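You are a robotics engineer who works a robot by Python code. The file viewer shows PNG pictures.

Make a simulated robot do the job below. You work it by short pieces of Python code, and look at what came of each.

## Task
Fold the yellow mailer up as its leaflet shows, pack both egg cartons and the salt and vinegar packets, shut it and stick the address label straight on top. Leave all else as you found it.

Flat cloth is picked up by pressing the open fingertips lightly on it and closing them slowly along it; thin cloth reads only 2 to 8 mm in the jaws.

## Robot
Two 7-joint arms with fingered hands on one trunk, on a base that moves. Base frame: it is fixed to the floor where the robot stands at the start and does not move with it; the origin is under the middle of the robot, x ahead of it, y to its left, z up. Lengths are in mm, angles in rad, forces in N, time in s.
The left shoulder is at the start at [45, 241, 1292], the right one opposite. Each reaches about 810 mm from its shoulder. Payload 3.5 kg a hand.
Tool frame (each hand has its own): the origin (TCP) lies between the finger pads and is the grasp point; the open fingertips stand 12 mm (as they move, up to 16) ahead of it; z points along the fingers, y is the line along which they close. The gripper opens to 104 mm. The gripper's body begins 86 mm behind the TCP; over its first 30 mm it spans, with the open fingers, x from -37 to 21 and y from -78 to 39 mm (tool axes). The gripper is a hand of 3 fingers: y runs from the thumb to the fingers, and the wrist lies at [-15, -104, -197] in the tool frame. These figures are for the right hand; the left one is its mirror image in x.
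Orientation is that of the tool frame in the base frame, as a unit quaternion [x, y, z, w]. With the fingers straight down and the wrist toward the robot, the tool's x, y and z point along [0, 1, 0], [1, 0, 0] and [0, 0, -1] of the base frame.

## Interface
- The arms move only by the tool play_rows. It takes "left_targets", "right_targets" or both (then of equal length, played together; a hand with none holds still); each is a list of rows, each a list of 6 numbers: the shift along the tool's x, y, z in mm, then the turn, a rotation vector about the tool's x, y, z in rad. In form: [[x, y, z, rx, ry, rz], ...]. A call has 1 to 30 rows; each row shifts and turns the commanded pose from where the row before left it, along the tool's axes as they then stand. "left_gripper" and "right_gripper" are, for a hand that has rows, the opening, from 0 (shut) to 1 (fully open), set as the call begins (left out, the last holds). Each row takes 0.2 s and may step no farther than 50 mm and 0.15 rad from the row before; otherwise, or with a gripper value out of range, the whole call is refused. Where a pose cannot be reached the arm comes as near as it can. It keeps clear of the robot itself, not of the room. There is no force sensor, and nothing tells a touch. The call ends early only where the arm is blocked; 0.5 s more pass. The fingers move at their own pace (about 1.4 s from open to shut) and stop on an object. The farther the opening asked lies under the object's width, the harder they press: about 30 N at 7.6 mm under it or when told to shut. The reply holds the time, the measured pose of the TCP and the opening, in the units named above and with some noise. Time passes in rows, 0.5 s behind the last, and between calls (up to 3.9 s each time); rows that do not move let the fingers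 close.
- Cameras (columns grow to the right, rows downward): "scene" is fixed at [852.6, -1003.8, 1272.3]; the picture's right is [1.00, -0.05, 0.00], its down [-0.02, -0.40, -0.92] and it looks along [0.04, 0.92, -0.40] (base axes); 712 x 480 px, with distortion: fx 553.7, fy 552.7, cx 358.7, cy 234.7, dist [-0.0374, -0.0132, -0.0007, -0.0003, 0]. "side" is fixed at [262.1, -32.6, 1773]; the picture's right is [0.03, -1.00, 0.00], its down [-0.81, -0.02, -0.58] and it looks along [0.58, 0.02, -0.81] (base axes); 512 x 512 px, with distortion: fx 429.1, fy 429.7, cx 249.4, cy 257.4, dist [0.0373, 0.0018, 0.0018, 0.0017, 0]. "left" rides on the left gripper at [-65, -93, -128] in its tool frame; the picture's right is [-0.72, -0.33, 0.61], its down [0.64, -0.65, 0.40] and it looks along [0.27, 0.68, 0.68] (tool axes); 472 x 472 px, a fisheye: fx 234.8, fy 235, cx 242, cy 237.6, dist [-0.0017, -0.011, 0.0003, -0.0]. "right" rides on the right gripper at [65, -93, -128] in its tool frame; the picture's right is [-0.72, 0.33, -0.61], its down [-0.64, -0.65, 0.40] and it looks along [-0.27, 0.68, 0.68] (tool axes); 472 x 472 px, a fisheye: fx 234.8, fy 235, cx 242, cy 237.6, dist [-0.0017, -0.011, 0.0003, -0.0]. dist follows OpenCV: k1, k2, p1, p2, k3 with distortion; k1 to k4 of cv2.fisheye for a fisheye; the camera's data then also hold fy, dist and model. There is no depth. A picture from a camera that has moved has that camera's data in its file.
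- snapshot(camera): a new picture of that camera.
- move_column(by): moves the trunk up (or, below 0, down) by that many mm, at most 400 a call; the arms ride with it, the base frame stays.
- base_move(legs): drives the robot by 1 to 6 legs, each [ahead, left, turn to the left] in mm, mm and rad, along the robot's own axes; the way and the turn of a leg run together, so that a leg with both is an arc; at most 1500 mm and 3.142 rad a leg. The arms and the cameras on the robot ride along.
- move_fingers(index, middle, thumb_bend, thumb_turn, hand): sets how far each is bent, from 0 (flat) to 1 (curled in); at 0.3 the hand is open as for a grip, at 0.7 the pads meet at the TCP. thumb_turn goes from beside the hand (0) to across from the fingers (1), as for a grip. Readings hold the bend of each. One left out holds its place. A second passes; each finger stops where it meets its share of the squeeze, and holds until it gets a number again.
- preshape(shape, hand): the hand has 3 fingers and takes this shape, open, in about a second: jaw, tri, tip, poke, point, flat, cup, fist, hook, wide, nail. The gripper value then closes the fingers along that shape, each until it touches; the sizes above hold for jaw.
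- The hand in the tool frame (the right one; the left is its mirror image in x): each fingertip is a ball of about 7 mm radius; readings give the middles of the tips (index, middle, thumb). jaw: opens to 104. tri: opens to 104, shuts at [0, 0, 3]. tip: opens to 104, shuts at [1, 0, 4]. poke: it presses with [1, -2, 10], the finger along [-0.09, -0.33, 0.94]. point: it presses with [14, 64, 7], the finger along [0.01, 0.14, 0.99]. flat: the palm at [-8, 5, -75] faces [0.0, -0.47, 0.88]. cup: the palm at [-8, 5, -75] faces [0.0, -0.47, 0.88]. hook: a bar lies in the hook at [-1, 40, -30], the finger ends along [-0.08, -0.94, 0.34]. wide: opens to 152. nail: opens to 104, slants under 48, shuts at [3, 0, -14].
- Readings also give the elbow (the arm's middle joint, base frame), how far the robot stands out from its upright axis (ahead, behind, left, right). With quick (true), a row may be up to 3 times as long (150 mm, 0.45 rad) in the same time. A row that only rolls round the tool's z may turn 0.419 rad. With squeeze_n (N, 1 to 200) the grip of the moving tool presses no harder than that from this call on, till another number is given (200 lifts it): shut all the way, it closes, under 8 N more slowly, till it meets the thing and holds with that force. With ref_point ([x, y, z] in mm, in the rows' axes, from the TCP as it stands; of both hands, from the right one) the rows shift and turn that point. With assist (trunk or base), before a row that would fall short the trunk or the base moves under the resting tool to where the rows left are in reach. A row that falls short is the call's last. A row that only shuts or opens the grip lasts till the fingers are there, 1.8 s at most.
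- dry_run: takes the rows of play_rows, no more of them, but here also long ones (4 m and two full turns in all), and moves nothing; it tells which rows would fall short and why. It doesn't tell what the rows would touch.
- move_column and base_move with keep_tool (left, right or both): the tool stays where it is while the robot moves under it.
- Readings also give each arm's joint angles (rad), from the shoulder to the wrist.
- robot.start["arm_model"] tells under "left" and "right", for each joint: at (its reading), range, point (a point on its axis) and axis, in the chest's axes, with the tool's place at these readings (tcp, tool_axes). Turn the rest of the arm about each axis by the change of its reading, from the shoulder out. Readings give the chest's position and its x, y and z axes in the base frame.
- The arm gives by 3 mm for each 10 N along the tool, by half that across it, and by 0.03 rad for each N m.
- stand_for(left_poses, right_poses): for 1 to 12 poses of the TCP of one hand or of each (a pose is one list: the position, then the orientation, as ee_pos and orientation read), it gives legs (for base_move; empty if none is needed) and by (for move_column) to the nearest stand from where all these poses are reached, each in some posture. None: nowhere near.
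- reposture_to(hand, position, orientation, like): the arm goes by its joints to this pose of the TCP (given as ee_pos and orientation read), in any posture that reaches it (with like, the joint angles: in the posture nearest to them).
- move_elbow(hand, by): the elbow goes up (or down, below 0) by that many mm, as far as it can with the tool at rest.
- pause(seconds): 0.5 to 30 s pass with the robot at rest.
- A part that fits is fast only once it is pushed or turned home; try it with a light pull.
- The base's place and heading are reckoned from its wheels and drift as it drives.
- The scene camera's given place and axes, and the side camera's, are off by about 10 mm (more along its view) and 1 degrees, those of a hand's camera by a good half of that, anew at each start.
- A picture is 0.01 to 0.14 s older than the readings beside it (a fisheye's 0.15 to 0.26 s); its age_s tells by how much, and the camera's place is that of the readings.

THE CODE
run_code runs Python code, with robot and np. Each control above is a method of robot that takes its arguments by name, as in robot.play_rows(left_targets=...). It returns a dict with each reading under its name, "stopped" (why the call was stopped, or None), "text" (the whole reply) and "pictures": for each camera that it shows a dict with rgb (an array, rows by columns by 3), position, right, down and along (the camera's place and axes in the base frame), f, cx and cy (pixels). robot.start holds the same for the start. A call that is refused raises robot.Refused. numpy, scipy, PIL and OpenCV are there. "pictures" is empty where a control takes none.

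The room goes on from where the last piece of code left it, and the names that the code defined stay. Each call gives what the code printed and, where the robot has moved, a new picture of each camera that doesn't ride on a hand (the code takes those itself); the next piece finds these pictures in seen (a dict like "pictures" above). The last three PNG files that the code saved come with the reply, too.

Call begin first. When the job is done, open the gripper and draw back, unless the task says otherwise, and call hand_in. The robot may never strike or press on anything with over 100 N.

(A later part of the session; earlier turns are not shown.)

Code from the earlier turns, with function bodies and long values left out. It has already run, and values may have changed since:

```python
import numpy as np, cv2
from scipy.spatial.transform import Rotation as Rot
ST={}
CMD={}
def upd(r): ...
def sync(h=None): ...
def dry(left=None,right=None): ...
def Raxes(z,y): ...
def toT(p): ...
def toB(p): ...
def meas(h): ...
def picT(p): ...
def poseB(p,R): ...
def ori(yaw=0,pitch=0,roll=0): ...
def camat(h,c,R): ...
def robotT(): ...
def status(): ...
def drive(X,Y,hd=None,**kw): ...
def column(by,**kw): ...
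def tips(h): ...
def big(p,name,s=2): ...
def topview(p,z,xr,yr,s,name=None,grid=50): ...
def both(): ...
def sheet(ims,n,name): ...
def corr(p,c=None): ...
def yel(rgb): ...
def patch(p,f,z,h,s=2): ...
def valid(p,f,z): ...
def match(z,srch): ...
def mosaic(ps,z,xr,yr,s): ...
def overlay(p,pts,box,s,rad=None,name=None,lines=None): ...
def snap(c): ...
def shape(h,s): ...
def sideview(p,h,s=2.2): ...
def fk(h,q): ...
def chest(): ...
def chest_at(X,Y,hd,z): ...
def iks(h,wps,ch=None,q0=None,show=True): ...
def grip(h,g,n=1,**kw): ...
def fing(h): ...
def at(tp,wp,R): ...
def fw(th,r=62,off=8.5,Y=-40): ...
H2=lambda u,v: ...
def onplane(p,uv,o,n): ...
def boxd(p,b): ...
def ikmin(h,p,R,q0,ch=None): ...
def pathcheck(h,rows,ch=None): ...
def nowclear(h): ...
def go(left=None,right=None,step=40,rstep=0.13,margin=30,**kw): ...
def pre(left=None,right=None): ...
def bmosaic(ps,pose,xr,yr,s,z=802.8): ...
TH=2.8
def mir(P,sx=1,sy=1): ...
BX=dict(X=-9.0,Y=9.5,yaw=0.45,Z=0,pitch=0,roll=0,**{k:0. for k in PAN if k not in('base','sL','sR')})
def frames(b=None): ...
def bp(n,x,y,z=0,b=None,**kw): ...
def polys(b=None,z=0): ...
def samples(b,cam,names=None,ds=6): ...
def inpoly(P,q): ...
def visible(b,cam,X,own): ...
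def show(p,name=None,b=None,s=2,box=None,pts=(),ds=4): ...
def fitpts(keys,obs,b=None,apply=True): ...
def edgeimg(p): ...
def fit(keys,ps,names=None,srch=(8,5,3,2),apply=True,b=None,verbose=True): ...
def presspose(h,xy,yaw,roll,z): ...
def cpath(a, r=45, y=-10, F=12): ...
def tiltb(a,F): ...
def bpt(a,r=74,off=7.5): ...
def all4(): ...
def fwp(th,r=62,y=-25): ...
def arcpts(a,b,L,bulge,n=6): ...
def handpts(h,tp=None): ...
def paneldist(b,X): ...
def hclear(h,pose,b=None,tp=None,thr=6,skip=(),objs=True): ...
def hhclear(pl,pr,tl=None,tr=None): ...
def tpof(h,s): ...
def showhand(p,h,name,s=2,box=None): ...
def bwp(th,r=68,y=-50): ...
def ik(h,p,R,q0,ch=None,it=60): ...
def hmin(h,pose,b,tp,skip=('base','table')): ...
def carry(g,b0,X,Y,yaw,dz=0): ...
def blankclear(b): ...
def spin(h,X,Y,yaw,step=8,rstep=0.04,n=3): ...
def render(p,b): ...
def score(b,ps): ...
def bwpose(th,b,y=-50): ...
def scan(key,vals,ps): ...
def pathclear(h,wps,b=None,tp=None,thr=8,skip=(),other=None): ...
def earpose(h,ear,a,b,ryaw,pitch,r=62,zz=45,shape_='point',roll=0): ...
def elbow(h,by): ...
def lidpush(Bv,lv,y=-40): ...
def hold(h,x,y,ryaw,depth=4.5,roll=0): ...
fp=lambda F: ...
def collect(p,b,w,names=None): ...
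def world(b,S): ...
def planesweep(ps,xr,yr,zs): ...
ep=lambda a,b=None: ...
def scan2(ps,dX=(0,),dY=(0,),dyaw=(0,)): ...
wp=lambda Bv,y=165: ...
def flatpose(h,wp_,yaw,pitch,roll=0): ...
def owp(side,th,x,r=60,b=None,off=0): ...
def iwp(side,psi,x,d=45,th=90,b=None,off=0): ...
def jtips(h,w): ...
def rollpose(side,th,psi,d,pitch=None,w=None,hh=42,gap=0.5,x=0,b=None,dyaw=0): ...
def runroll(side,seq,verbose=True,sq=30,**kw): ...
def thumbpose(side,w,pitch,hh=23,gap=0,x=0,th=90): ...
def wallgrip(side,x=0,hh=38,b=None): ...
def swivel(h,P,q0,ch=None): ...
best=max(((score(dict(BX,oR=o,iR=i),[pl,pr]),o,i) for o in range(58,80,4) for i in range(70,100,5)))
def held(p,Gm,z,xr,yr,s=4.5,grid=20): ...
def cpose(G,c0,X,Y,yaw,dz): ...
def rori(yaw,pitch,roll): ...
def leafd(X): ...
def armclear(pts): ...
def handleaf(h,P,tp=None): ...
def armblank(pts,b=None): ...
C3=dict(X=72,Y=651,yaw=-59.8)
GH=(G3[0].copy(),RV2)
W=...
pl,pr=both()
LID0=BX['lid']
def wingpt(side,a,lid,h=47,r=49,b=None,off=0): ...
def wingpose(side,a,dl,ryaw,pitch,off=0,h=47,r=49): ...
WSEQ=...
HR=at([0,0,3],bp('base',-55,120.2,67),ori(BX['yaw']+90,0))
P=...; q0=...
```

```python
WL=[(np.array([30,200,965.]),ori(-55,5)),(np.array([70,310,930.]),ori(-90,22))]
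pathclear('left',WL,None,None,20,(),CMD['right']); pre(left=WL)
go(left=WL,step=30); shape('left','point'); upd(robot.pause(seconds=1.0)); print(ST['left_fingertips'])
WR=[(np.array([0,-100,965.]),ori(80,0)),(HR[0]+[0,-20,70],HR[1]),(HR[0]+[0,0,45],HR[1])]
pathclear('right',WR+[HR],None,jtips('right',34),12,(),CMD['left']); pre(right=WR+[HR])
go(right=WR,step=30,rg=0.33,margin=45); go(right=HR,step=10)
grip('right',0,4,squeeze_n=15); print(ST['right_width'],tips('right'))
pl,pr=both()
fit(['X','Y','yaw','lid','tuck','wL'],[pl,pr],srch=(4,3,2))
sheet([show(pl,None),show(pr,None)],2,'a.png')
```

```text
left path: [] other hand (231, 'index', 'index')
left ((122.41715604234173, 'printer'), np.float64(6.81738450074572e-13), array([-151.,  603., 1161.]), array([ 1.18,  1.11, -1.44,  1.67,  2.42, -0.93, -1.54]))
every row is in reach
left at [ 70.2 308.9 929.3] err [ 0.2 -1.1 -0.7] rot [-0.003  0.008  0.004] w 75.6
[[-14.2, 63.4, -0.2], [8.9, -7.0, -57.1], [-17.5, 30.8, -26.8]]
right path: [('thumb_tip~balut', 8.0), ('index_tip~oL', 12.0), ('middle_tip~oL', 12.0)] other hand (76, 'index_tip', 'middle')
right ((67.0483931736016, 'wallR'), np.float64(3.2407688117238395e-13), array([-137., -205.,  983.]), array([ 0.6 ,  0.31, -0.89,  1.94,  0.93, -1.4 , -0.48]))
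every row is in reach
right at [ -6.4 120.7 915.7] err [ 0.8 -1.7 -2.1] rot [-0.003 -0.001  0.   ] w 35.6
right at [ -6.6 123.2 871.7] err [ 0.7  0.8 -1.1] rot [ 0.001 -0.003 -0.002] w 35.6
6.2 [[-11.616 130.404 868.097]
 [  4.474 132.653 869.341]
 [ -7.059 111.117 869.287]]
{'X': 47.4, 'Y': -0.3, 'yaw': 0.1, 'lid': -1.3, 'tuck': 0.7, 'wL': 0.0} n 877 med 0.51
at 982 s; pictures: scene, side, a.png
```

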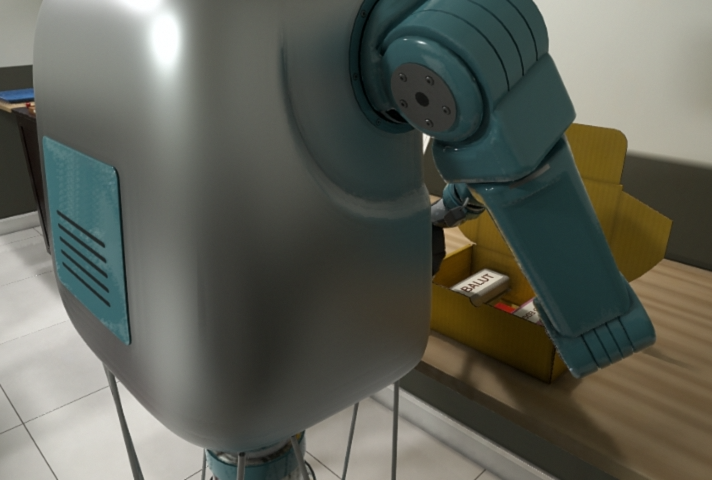

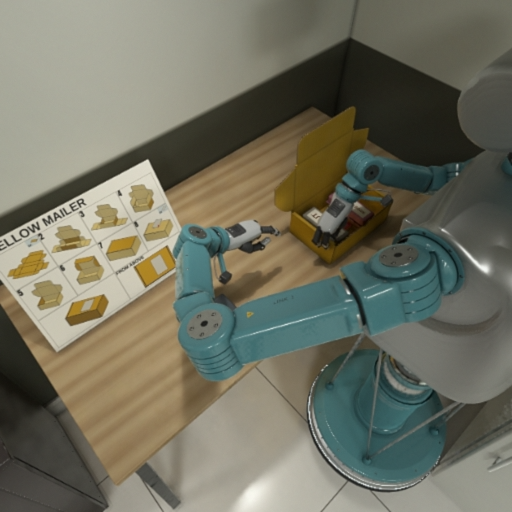

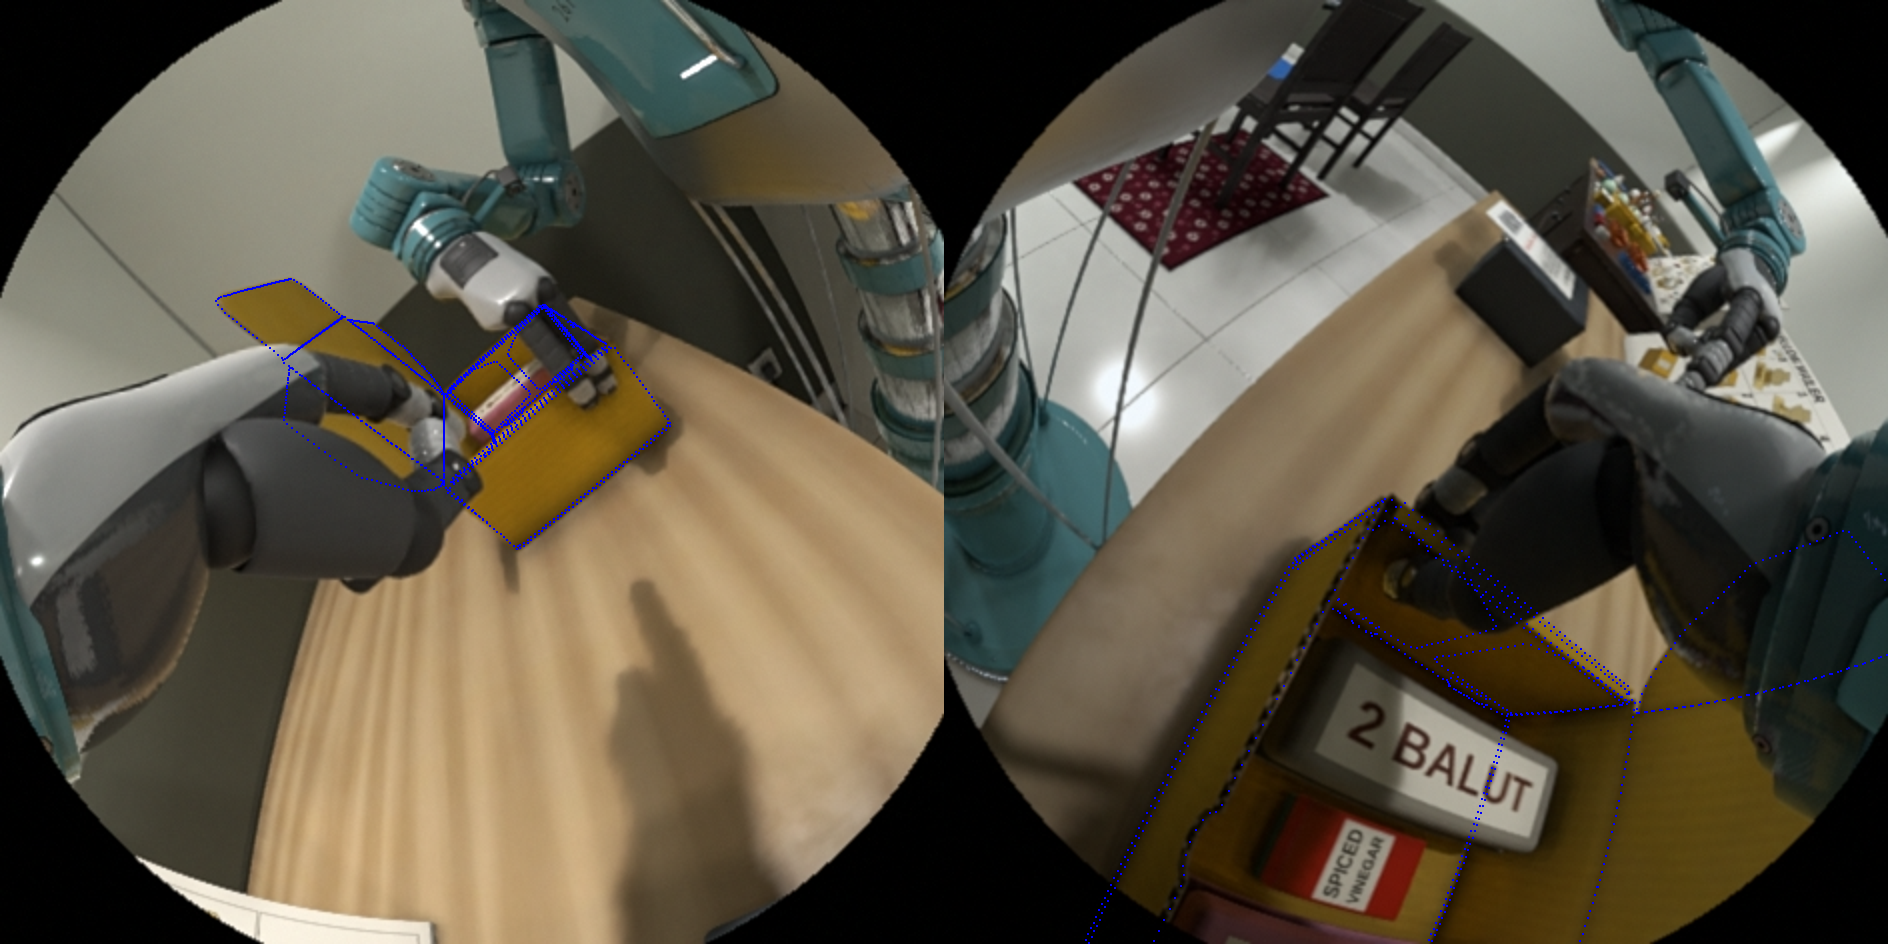

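```python
BX['Y']=0.6; LID0=-1.2; BX['lid']=LID0
Pa,_=wingpose('L',0,0,105,28,off=14); 
W=[(Pa[0]+[-30,75,10],Pa[1]),(Pa[0]+[5,55,0],Pa[1]),Pa]
pathclear('left',W,None,None,14,(),CMD['right']); pre(left=W)
go(left=W,step=20)
W=[wingpose('L',a,dl,yw,pt)[0] for a,dl,yw,pt in [(0,0,105,28),(15,7,104,28),(30,12,101,28),(45,14,97,28)]]
go(left=W,step=5,rstep=0.04)
pl,pr=both()
best=max(((score(dict(BX,wL=a,lid=l),[pl,pr]),a,l) for a in range(20,75,6) for l in range(0,30,3))); print(best)
BX.update(wL=best[1],lid=best[2]); fit(['X','Y','yaw','lid','tuck','wL'],[pl,pr],srch=(5,3,2))
sheet([show(pl,None,pts=tips('left')[:1]),show(pr,None,pts=tips('left')[:1])],2,'a.png')
```

```text
left path: [('index_tip~wL', 13.0), ('index_d~wL', 13.0)] other hand (95, 'index_tip', 'middle')
left ((56.88009532758046, 'leaflet'), np.float64(115.204790476997), array([ -15.,  397., 1122.]), array([ 1.27,  0.26, -1.39,  0.42,  2.47, -1.53, -1.92]))
left hand would fall short: row 2, 3 (row 2: the arm is stretched; short by 15.0 mm and 0.0 rad; another posture of the arm reaches the last pose; with assist the robot looks for a place from which the rows are in reach)
STOPPED: None
Traceback (most recent call last):
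  File "code162", line 5, in <module>
    go(left=W,step=20)
    ~~^^^^^^^^^^^^^^^^
RuntimeError: stopped
at 984 s; pictures: scene, side
```

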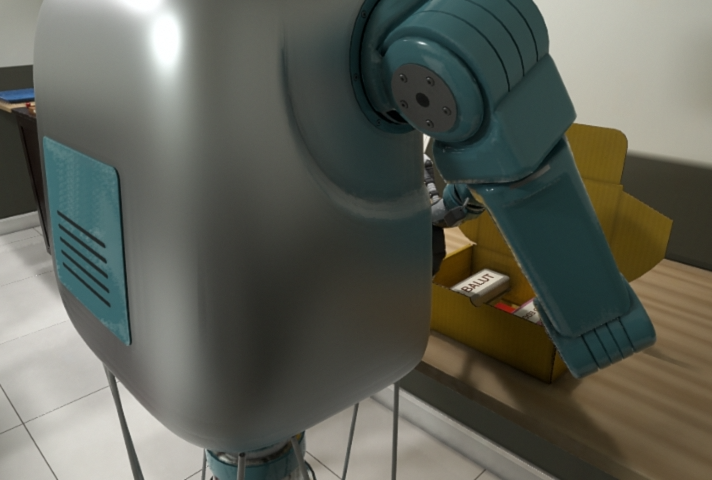

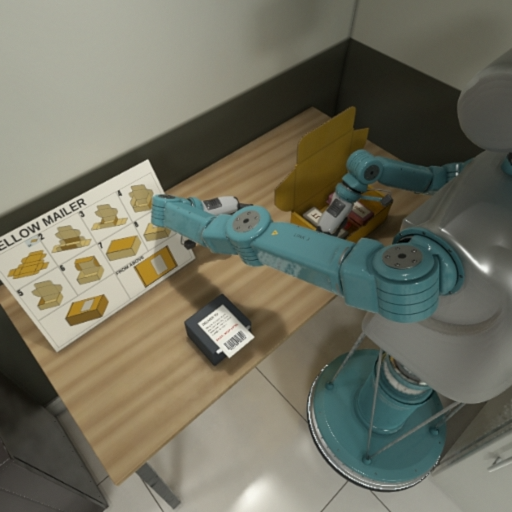

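```python
status(); print(tips('left')[0],nowclear('left'))
drive(-319,104,None,keep_tool='both')
status()
Pa,_=wingpose('L',0,0,103,28,off=12)
W=[(Pa[0]+[3,45,0],Pa[1]),Pa]
pathclear('left',W,None,None,14,(),CMD['right']); pre(left=W+[wingpose('L',a,dl,yw,pt)[0] for a,dl,yw,pt in WSEQ])
```

```text
t 984.0 robot -349 103 0.1 chest [-311.  105. 1236.]
left [179.4 273.4 901.7] z [-0.13 -0.45 -0.88] y [-0.23 -0.85  0.47] w 95.9 elb [ -14.  398. 1129.] q [1.286, 0.258, -1.344, 0.18, 2.417, -1.724, -2.032]
right [ -7.  123.  871.8] z [ 0.  0. -1.] y [-0.  1.  0.] w 5.8 elb [-140. -204.  980.] q [0.583, 0.297, -0.88, 1.939, 0.915, -1.405, -0.496]
[151.367 224.051 931.349] (60.68465802920751, 'leaflet')
t 984.8 robot -344 107 0.1 chest [-308.  105. 1236.]
left [181.4 273.1 903.7] z [-0.13 -0.45 -0.88] y [-0.22 -0.85  0.47] w 95.9 elb [  -5.  377. 1131.] q [1.304, 0.19, -1.34, 0.033, 2.4, -1.78, -2.084]
right [ -7.4 122.9 870.4] z [ 0.  0. -1.] y [-0.  1.  0.] w 5.8 elb [-138. -204.  977.] q [0.578, 0.3, -0.883, 1.951, 0.909, -1.407, -0.487]
left path: [('index_tip~wL', 11.0), ('index_d~wL', 11.0), ('index~wL', 13.0)] other hand (130, 'index_tip', 'palm')
left ((62.49966431829334, 'leaflet'), np.float64(5.769360009121624e-10), array([-118.,  542., 1079.]), array([ 0.9 ,  0.8 , -1.3 ,  1.7 ,  2.37, -0.46, -1.48]))
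left hand would fall short: row 1, 2, 3, 4, 5, 6, 7, 8, 9, 10, 11 (row 1: joint 4 at its end (1 is at the shoulder); short by 8.0 mm and 0.017 rad; another posture of the arm reaches the last pose; with assist the robot looks for a place from which the rows are in reach)
at 985 s; pictures: scene, side
```

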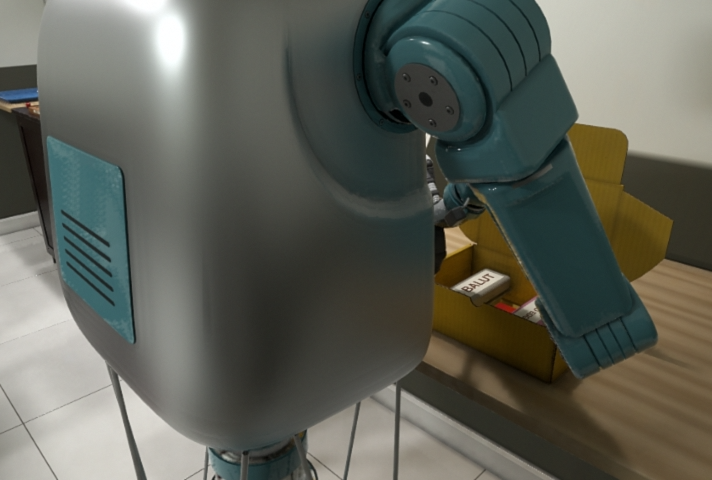

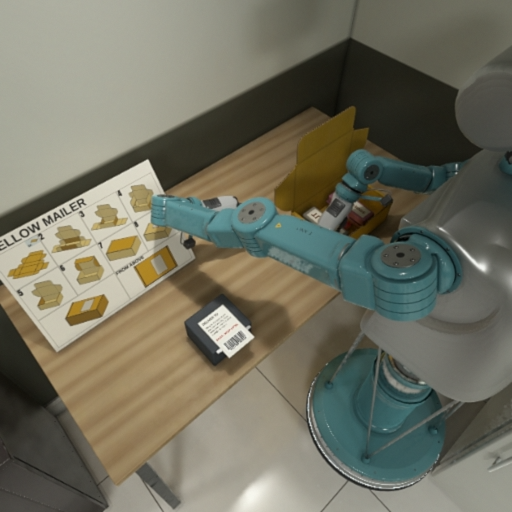

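```python
Pb=(np.array([90,315,915.]),ori(-92,26))
pathclear('left',[Pb],None,None,20,(),CMD['right']); print(dry(left=Pb))
t=dry(left=(CMD['left'][0]+[-40,10,5],CMD['left'][1])); print(t)
```

```text
left path: [] other hand (107, 'index_tip', 'middle')
left hand would fall short: row 1 (row 1: joint 4 at its end (1 is at the shoulder); short by 101.0 mm and 0.227 rad; another posture of the arm reaches the last pose; with assist the robot looks for a place from which the rows are in reach)
left fingertips at the last pose, as now bent (base frame): [[936.0, -61.0, 942.0], [896.0, 20.0, 963.0], [907.0, -33.0, 953.0]]
left hand would fall short: row 1 (row 1: joint 4 at its end (1 is at the shoulder); short by 41.0 mm and 0.0 rad; another posture of the arm reaches the last pose; with assist the robot looks for a place from which the rows are in reach)
left fingertips at the last pose, as now bent (base frame): [[983.0, -52.0, 938.0], [962.0, 36.0, 956.0], [961.0, -19.0, 947.0]]
at 985 s; pictures: scene, side
```

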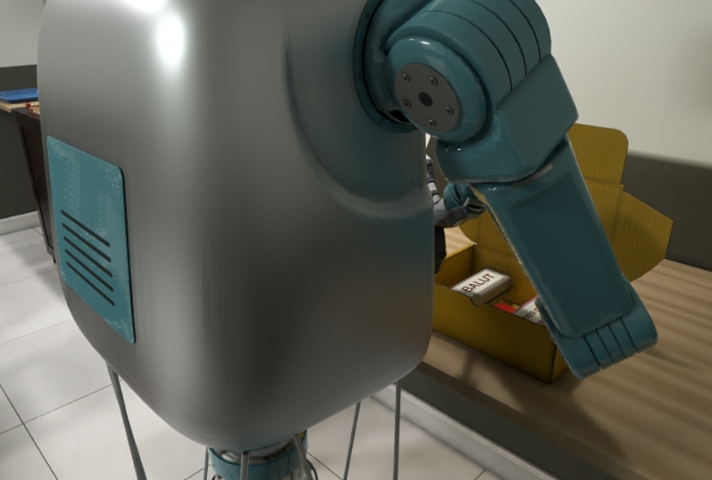

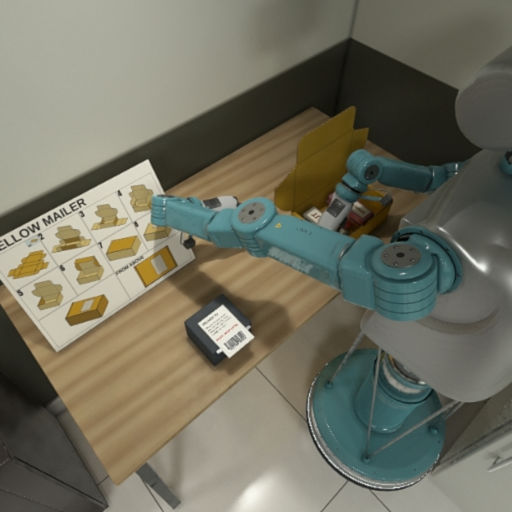

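```python
def jpath(h,q1,n=16,tp=None,q0=None):
    c,C=chest(); q0=np.array(ST[h+'_joint angles'] if q0 is None else q0); worst=[]
    for t in np.linspace(0,1,n):
        P,M,pts,_=fk(h,q0+(np.array(q1)-q0)*t); pose=(C@P+c,Rot.from_matrix(C@M)); pw=pts@C.T+c
        o='right' if h=='left' else 'left'
        hh=hhclear(pose,CMD[o],tp) if h=='left' else hhclear(CMD[o],pose,None,tp)
        print(round(t,2),pose[0].round(),'arm',round(armclear(pw)[0]),armclear(pw)[1],armblank(pw),'leaf',handleaf(h,pose,tp)[0],'hh',hh[0],hclear(h,pose,None,tp,thr=35,skip=('leaflet',)))
Pb=(np.array([95,320,935.]),ori(-94,26))
q1,e,pts=ik('left',*Pb,[1.2,0.9,-1.4,1.5,2.42,-1.0,-1.6]); print(q1.round(2),e)
jpath('left',q1,9)
```

```text
[ 0.72  0.87 -0.67  1.47  2.09 -1.35 -1.44] 4.678963950743521e-13
0.0 [182. 273. 904.] arm 60 leaflet (192, 'wL') leaf 61 hh 147 
0.12 [169. 271. 888.] arm 55 leaflet (191, 'wL') leaf 56 hh 136 
0.25 [157. 272. 879.] arm 56 leaflet (191, 'wL') leaf 57 hh 128 
0.38 [146. 276. 876.] arm 64 leaflet (193, 'wL') leaf 65 hh 122 
0.5 [137. 282. 880.] arm 77 leaflet (197, 'wL') leaf 79 hh 118 
0.62 [128. 291. 888.] arm 85 printer (204, 'wL') leaf 98 hh 115 
0.75 [118. 301. 900.] arm 89 printer (211, 'wL') leaf 122 hh 115 
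0.88 [108. 311. 916.] arm 101 printer (220, 'wL') leaf 152 hh 115 
1.0 [ 95. 320. 935.] arm 119 label (228, 'wL') leaf 185 hh 116
at 985 s; pictures: none, as the robot has not moved
```

```python
def repost(h,P,like):
    pb=poseB(*P); r=upd(robot.reposture_to(hand=h,position=pb[:3],orientation=pb[3:],like=[float(x) for x in like]))
    if r['stopped']: print('STOPPED',r['stopped'])
    CMD[h]=(np.array(P[0],float),P[1]); print(h,meas(h)[0].round(1),ST[h+'_joint angles'],toT(ST[h+'_elbow']).round())
repost('left',Pb,q1)
drive(-312,104,None,keep_tool='right')
status()
Pa,_=wingpose('L',0,0,103,28,off=12)
W=[(Pa[0]+[-15,70,8],Pa[1]),(Pa[0]+[3,45,0],Pa[1]),Pa]
pathclear('left',W,None,None,14,(),CMD['right']); pre(left=W+[wingpose('L',a,dl,yw,pt)[0] for a,dl,yw,pt in WSEQ])
```

```text
left [ 94.5 320.1 933.8] [0.737, 0.871, -0.691, 1.457, 2.105, -1.347, -1.449] [-148.  564. 1080.]
t 988.9 robot -316 103 0.0 chest [-279.  102. 1237.]
left [126.  317.5 933.3] z [-0.04 -0.44 -0.9 ] y [-0.06 -0.9   0.44] w 95.9 elb [-118.  561. 1078.] q [0.738, 0.869, -0.691, 1.454, 2.105, -1.349, -1.45]
right [ -7.2 122.1 871.5] z [ 0.  0. -1.] y [-0.  1.  0.] w 5.8 elb [-124. -212.  973.] q [0.52, 0.319, -0.918, 2.053, 0.85, -1.414, -0.424]
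left path: [('index_tip~wL', 11.0), ('index_d~wL', 11.0), ('index~wL', 13.0)] other hand (130, 'index_tip', 'palm')
left ((48.43190076861083, 'label'), np.float64(6.247953691894372e-13), array([-151.,  521., 1015.]), array([ 0.48,  0.7 , -0.77,  1.81,  1.82, -0.69, -1.15]))
every row is in reach
at 989 s; pictures: scene, side
```

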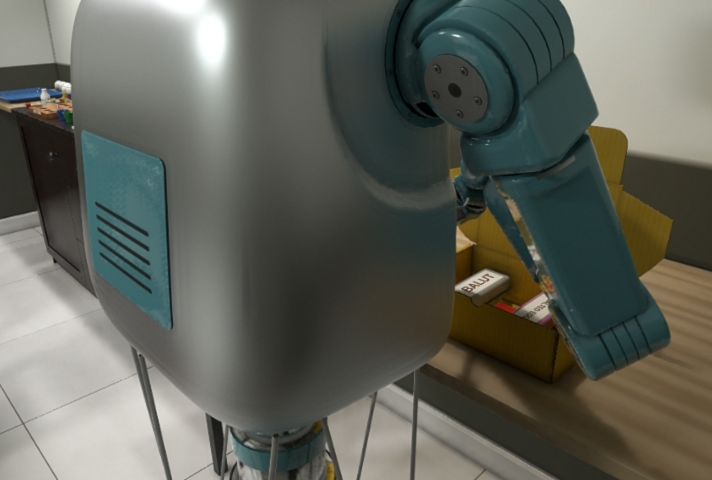

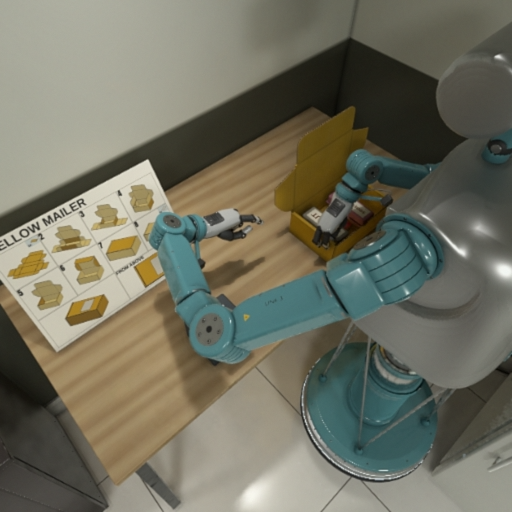

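```python
elbow('left',70)
pl,pr=both(); fit(['X','Y','yaw'],[pl,pr],srch=(4,3,2))
Pa,_=wingpose('L',0,0,103,28,off=12)
W=[(Pa[0]+[-15,70,8],Pa[1]),(Pa[0]+[3,45,0],Pa[1]),Pa]
go(left=W,step=20,check=True)
W=[wingpose('L',a,dl,yw,pt)[0] for a,dl,yw,pt in [(0,0,103,28),(15,7,103,28),(30,12,101,28),(45,14,97,28)]]
go(left=W,step=5,rstep=0.04,check=True)
pl,pr=both()
best=max(((score(dict(BX,wL=a,lid=l),[pl,pr]),a,l) for a in range(20,75,6) for l in range(0,30,3))); print(best)
BX.update(wL=best[1],lid=best[2]); fit(['X','Y','yaw','lid','wL'],[pl,pr],srch=(5,3,2))
sheet([show(pl,None,pts=tips('left')[:1]),show(pr,None,pts=tips('left')[:1])],2,'a.png')
```

```text
left elbow [ -96.  582. 1151.] (127.05317538470973, 'printer') None [1.164, 1.019, -1.388, 1.457, 2.51, -1.119, -1.669] [0.1 0.2 0. ]
{'X': 46.9, 'Y': 1.3, 'yaw': 0.3} n 1127 med 0.5
left at [179.6 215.4 902. ] err [-0.8  0.7  1.5] rot [ 0.001 -0.005 -0.   ] w 95.9
left at [115.5 209.5 896.6] err [ 0.8  1.2 -0.9] rot [0.002 0.006 0.005] w 0.2
(np.int64(40442), 50, 12)
{'X': 46.2, 'Y': 1.6, 'yaw': 1.0, 'lid': 12.4, 'wL': 48.2} n 825 med 0.58
at 998 s; pictures: scene, side, a.png
```

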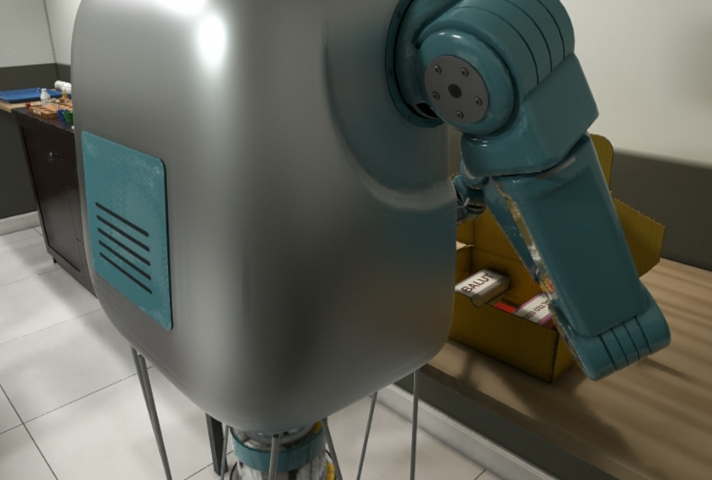

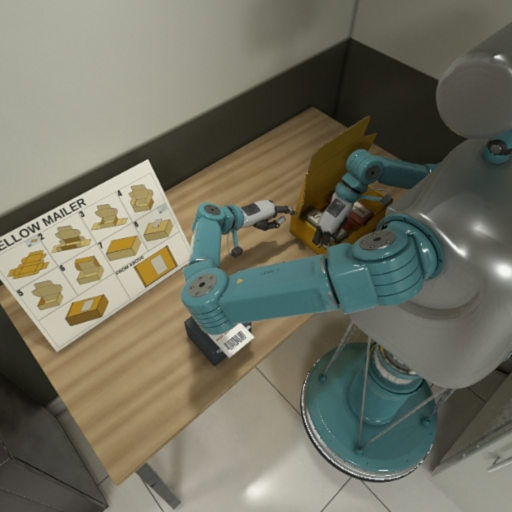

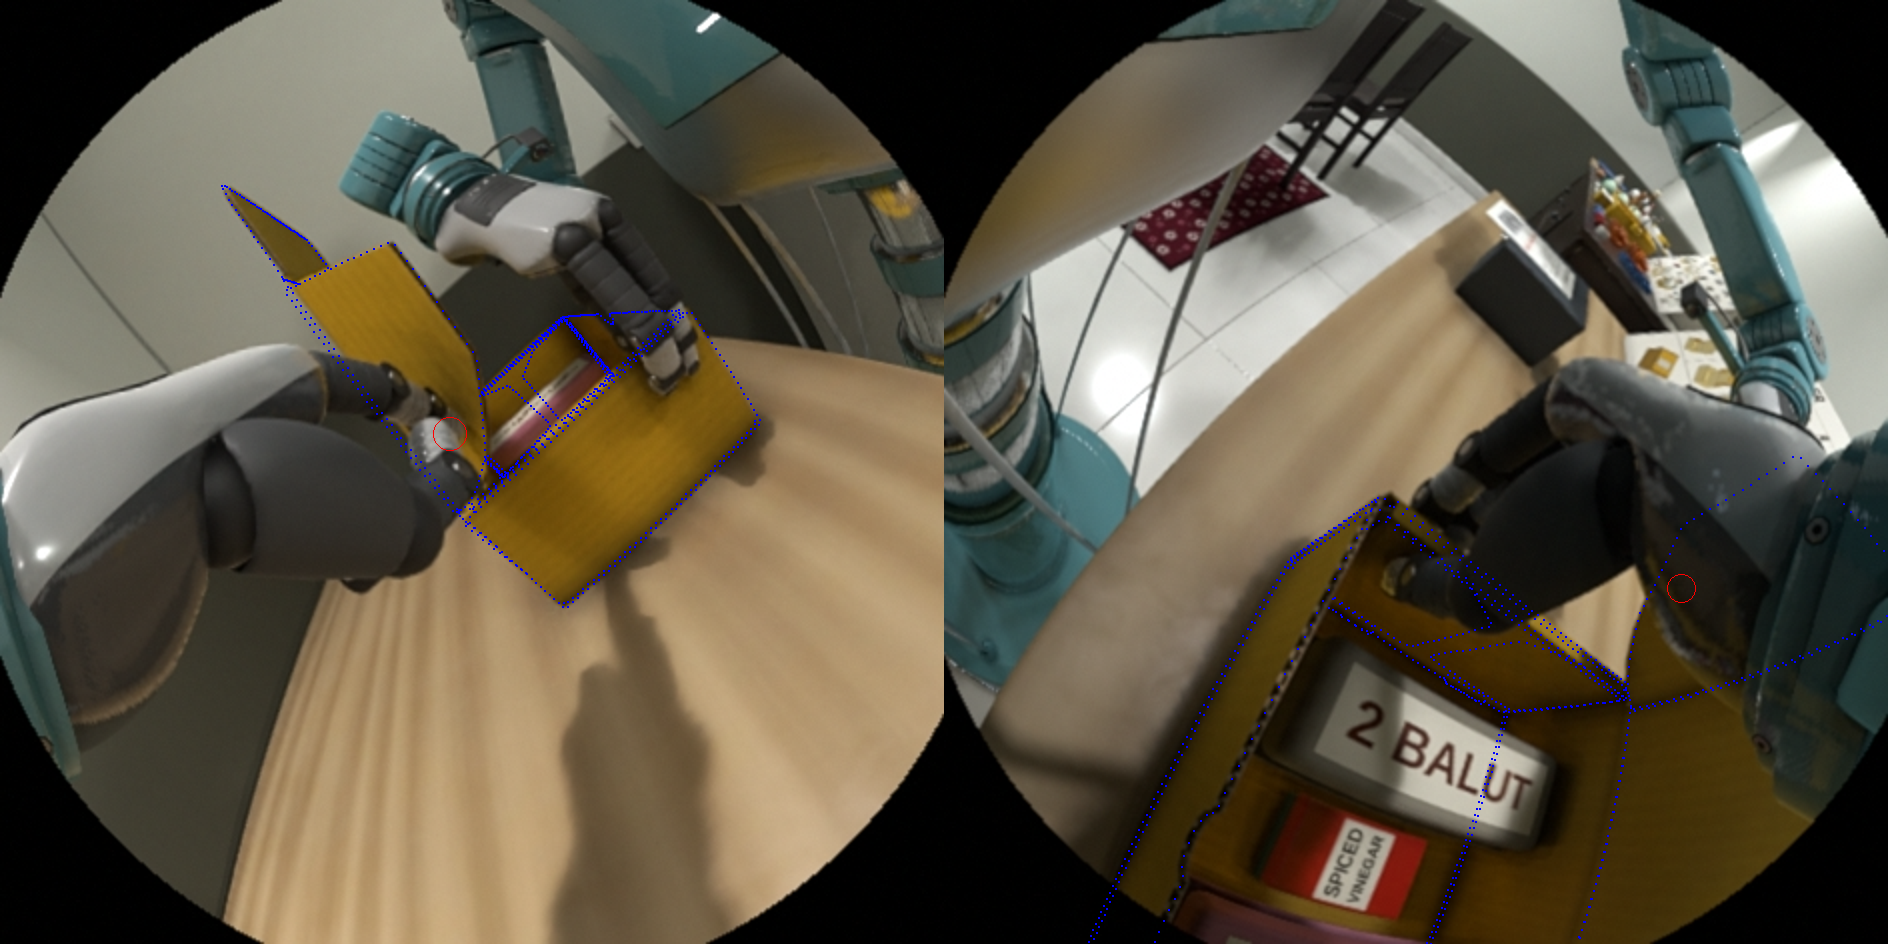

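```python
W=[wingpose('L',a,dl,yw,pt)[0] for a,dl,yw,pt in WSEQ[4:]]
go(left=W,step=5,rstep=0.04,check=True); t0=ST['time_s']
pl,pr=both()
best=max(((score(dict(BX,wL=a,lid=l),[pl,pr]),a,l) for a in range(100,135,4) for l in range(-14,12,3))); print(best)
BX.update(wL=best[1],lid=best[2]); fit(['X','Y','yaw','lid','wL'],[pl,pr],srch=(5,3,2))
sheet([show(pl,None,pts=tips('left')[:1]),show(pr,None,pts=tips('left')[:1])],2,'a.png')
upd(robot.pause(seconds=2.0))
W=[wingpose('L',a,dl,yw,pt)[0] for a,dl,yw,pt in [(105,-2,82,33),(90,0,86,30),(70,0,90,28)]]
W.append((W[-1][0]+[0,25,0],W[-1][1]))
print('held',ST['time_s']-t0)
go(left=W,step=7,rstep=0.05)
upd(robot.pause(seconds=1.5)); pl,pr=both()
best=max(((score(dict(BX,wL=a,lid=l),[pl,pr]),a,l) for a in range(70,110,3) for l in range(-8,10,2))); print(best)
BX.update(wL=best[1],lid=best[2]); fit(['X','Y','yaw','lid','wL'],[pl,pr],srch=(5,3,2))
sheet([show(pl,None,pts=tips('left')[:1]),show(pr,None,pts=tips('left')[:1])],2,'b.png')
```

```text
left at [ 93.4 150.9 904.5] err [ 1.  -0.1  2. ] rot [ 0.003 -0.004 -0.003] w 0.0
(np.int64(49043), 112, 1)
{'X': 45.6, 'Y': 0.9, 'yaw': -0.3, 'lid': 1.3, 'wL': 109.4} n 867 med 0.63
held 3.0
left at [104.9 216.4 907.4] err [-0.7 -1.9  1.3] rot [0.001 0.001 0.005] w 95.9
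(np.int64(42684), 97, 6)
{'X': 47.3, 'Y': 0.6, 'yaw': 1.0, 'lid': 4.2, 'wL': 86.5} n 829 med 0.69
at 1010 s; pictures: scene, side, a.png, b.png
```

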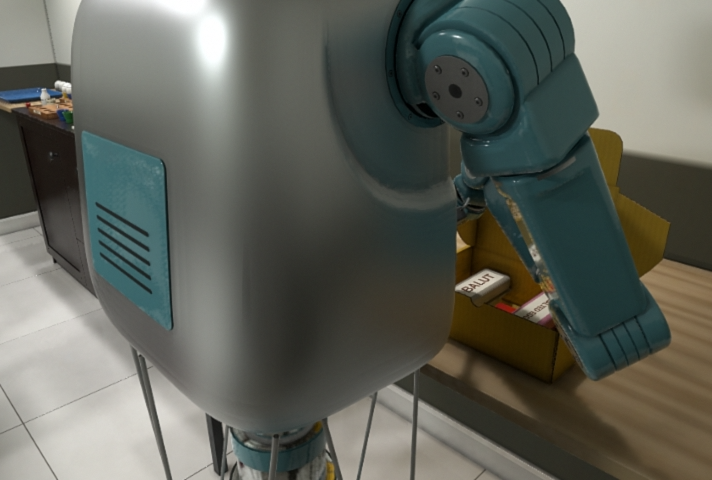

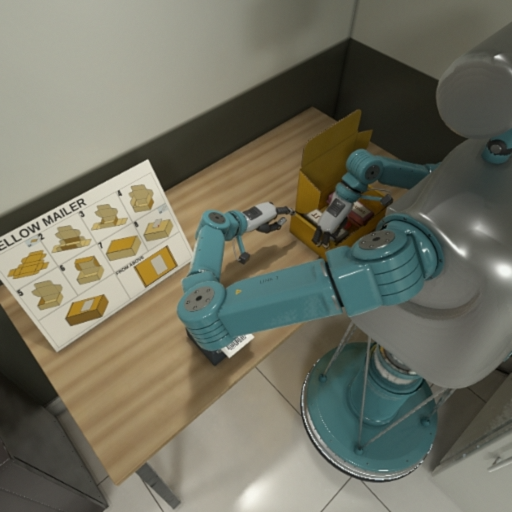

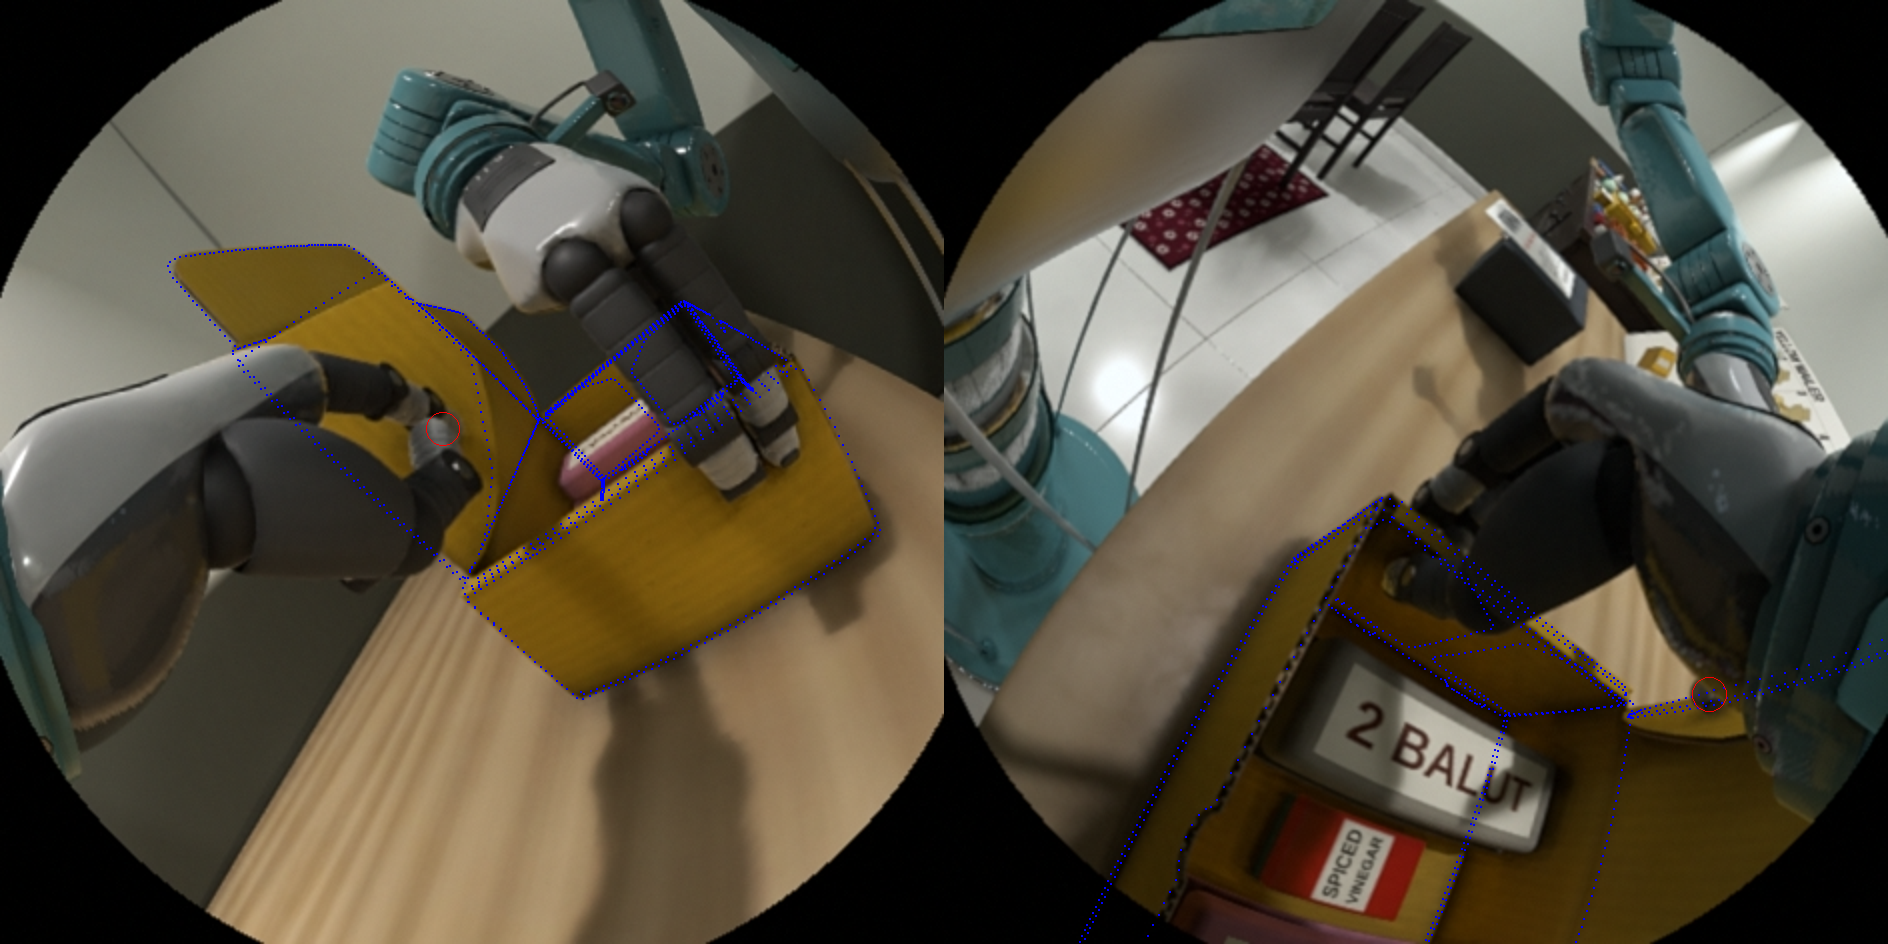

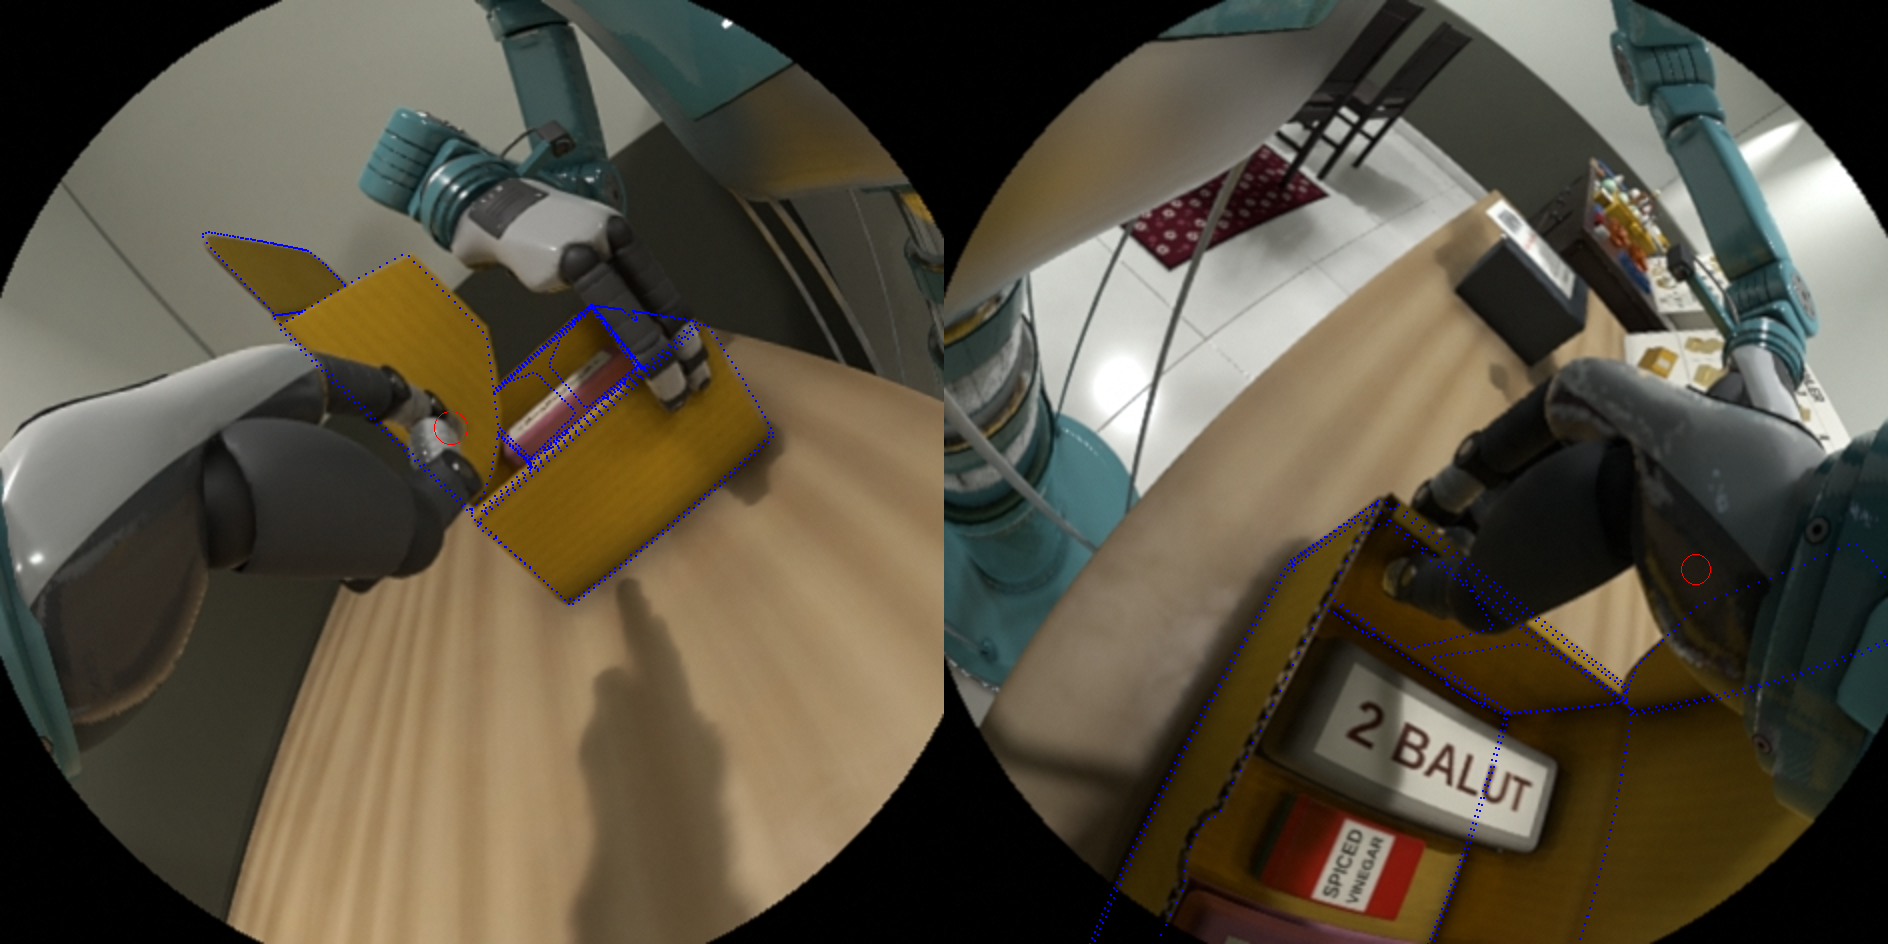

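```python
grip('right',0.35,3,squeeze_n=30)
p,R=CMD['right']
W=[(p+[0,0,55],R),(np.array([-5,40,940.]),ori(55,0)),(np.array([15,-10,925.]),ori(20,8))]
pathclear('right',W,None,None,15,(),CMD['left']); pre(right=W)
go(right=W,step=25,check=True,margin=45)
pl,pr=both(); pd=snap('side')
best=max(((score(dict(BX,wL=a,lid=l),[pl,pr]),a,l) for a in range(70,110,3) for l in range(-4,10,2))); print(best)
BX.update(wL=best[1],lid=best[2]); fit(['X','Y','yaw','lid','wL','tuck'],[pl,pr],srch=(5,3,2))
sheet([show(pl,None),show(pr,None)],2,'a.png')
```

```text
right path: [('thumb_tip~iL', 12.0), ('thumb_tip~sL', 13.0), ('middle_tip~oL', 15.0)] other hand (69, 'index_tip', 'middle')
right ((118.39836186206423, 'table'), np.float64(70.64240682088345), array([-239., -268.,  961.]), array([ 0.09,  0.5 , -0.66,  2.49,  0.02, -1.55,  0.53]))
right hand would fall short: row 4, 5 (row 4: joint 4 at its end (1 is at the shoulder); short by 18.0 mm and 0.209 rad; the last pose is in reach with the trunk moved by 50.0 mm; with assist the robot looks for a place from which the rows are in reach)
DRY: right hand would fall short: row 4, 5 (row 4: joint 4 at its end (1 is at the shoulder); short by 18.0 mm and 0.209 rad; the last pose is in reach with the trunk moved by 50.0 mm; with assist the robot looks for a place from which the rows are in reach)
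right fingertips at the last pose, as now bent (base frame): [[1082.0, -272.0, 923.0], [1098.0, -281.0, 924.0], [1065.0, -320.0, 918.0]]
Traceback (most recent call last):
  File "code169", line 5, in <module>
    go(right=W,step=25,check=True,margin=45)
    ~~^^^^^^^^^^^^^^^^^^^^^^^^^^^^^^^^^^^^^^
RuntimeError: not in reach
at 1012 s; pictures: scene, side
```

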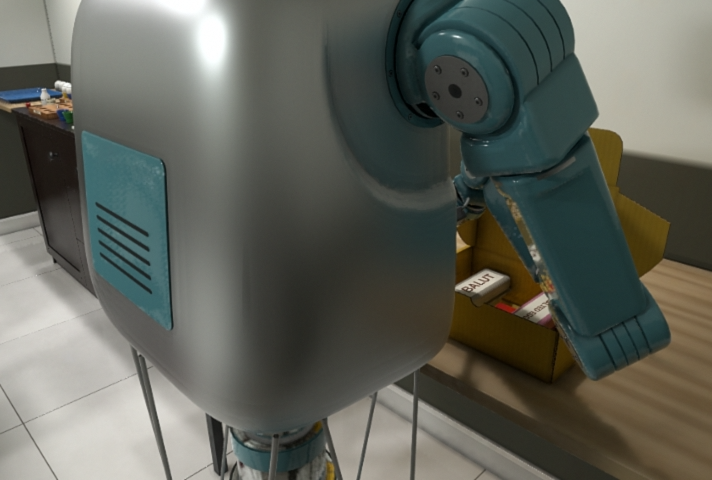

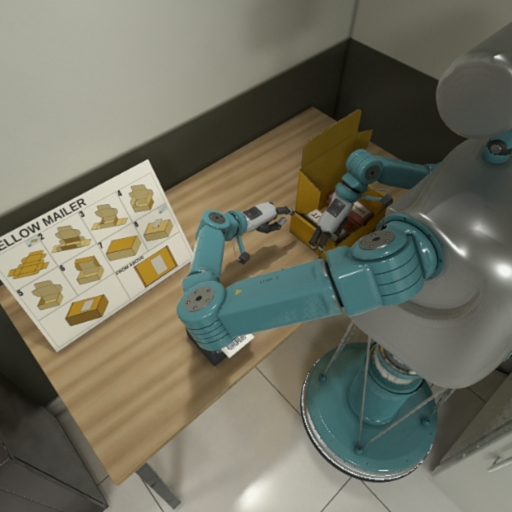

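```python
import inspect
status()
print(BX)
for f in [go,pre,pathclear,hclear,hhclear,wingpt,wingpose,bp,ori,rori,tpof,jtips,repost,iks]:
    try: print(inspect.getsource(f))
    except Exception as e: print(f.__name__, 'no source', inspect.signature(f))
print(WSEQ)
```

```text
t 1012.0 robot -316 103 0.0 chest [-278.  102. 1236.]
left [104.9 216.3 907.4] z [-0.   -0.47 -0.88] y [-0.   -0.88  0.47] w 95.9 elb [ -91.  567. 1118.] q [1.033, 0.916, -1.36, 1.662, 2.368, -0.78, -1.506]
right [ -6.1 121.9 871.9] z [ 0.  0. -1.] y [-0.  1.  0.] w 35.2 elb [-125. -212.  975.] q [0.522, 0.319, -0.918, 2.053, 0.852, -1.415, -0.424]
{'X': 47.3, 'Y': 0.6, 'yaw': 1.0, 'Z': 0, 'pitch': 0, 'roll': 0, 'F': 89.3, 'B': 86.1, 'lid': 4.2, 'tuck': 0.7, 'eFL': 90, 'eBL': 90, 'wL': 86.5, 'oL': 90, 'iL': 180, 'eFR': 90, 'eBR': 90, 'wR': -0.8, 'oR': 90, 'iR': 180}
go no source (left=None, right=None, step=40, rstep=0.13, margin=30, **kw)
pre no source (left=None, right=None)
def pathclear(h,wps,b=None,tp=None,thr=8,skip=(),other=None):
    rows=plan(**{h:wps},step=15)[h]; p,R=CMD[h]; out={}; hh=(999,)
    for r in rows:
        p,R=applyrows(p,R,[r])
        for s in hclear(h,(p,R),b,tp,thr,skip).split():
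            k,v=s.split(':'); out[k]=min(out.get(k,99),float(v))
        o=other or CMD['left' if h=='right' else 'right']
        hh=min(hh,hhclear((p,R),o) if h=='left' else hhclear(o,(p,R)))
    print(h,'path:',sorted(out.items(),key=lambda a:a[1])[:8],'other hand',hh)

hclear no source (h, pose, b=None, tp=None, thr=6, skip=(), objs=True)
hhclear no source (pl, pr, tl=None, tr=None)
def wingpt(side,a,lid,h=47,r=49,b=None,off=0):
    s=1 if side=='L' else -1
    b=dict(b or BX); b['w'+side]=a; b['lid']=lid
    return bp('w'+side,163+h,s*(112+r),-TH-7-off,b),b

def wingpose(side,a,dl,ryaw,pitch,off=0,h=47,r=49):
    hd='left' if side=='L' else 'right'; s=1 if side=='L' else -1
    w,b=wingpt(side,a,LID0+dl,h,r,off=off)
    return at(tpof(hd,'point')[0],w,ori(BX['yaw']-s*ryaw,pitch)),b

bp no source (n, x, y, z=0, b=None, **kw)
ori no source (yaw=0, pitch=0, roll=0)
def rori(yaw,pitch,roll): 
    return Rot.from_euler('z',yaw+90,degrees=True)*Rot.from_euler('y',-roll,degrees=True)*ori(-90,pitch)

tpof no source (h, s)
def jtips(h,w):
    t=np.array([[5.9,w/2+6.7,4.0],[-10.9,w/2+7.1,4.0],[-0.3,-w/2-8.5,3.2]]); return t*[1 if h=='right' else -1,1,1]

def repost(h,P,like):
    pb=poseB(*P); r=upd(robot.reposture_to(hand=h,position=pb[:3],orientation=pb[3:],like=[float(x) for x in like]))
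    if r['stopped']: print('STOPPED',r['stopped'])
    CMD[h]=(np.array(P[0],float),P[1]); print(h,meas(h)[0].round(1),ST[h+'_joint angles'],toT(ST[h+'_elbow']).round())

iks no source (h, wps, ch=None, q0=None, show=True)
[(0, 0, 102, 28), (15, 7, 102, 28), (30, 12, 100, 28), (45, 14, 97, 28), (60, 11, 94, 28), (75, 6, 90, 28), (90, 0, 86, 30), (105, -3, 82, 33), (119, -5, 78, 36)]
at 1012 s; pictures: none, as the robot has not moved
```

```python
p,R=CMD['right']
P=(p+[0,0,65],R)
print(pre(right=[P]))
go(right=[P],check=True)
status()
pl,pr=both()
big(pl,'a.png') if False else None
show(pl,'pl.png',BX); show(pr,'pr.png',BX)
```

```text
right ((117.25307661216556, 'table'), np.float64(3.228683488231009e-13), array([ -93., -199.,  987.]), array([ 0.63,  0.27, -0.86,  2.16,  0.93, -1.58, -0.29]))
every row is in reach
None
right at [ -7.2 122.2 935.5] err [-0.1  0.1 -1. ] rot [0. 0. 0.] w 35.2
t 1012.9 robot -316 103 0.0 chest [-278.  102. 1236.]
left [104.9 216.3 907.3] z [-0.   -0.47 -0.88] y [-0.   -0.88  0.47] w 95.9 elb [ -91.  567. 1118.] q [1.033, 0.916, -1.36, 1.662, 2.368, -0.782, -1.508]
right [ -7.2 122.2 935.5] z [ 0.  0. -1.] y [-0.  1.  0.] w 35.2 elb [ -91. -200.  991.] q [0.635, 0.276, -0.869, 2.159, 0.932, -1.578, -0.288]
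at 1014 s; pictures: scene, side, pl.png, pr.png
```

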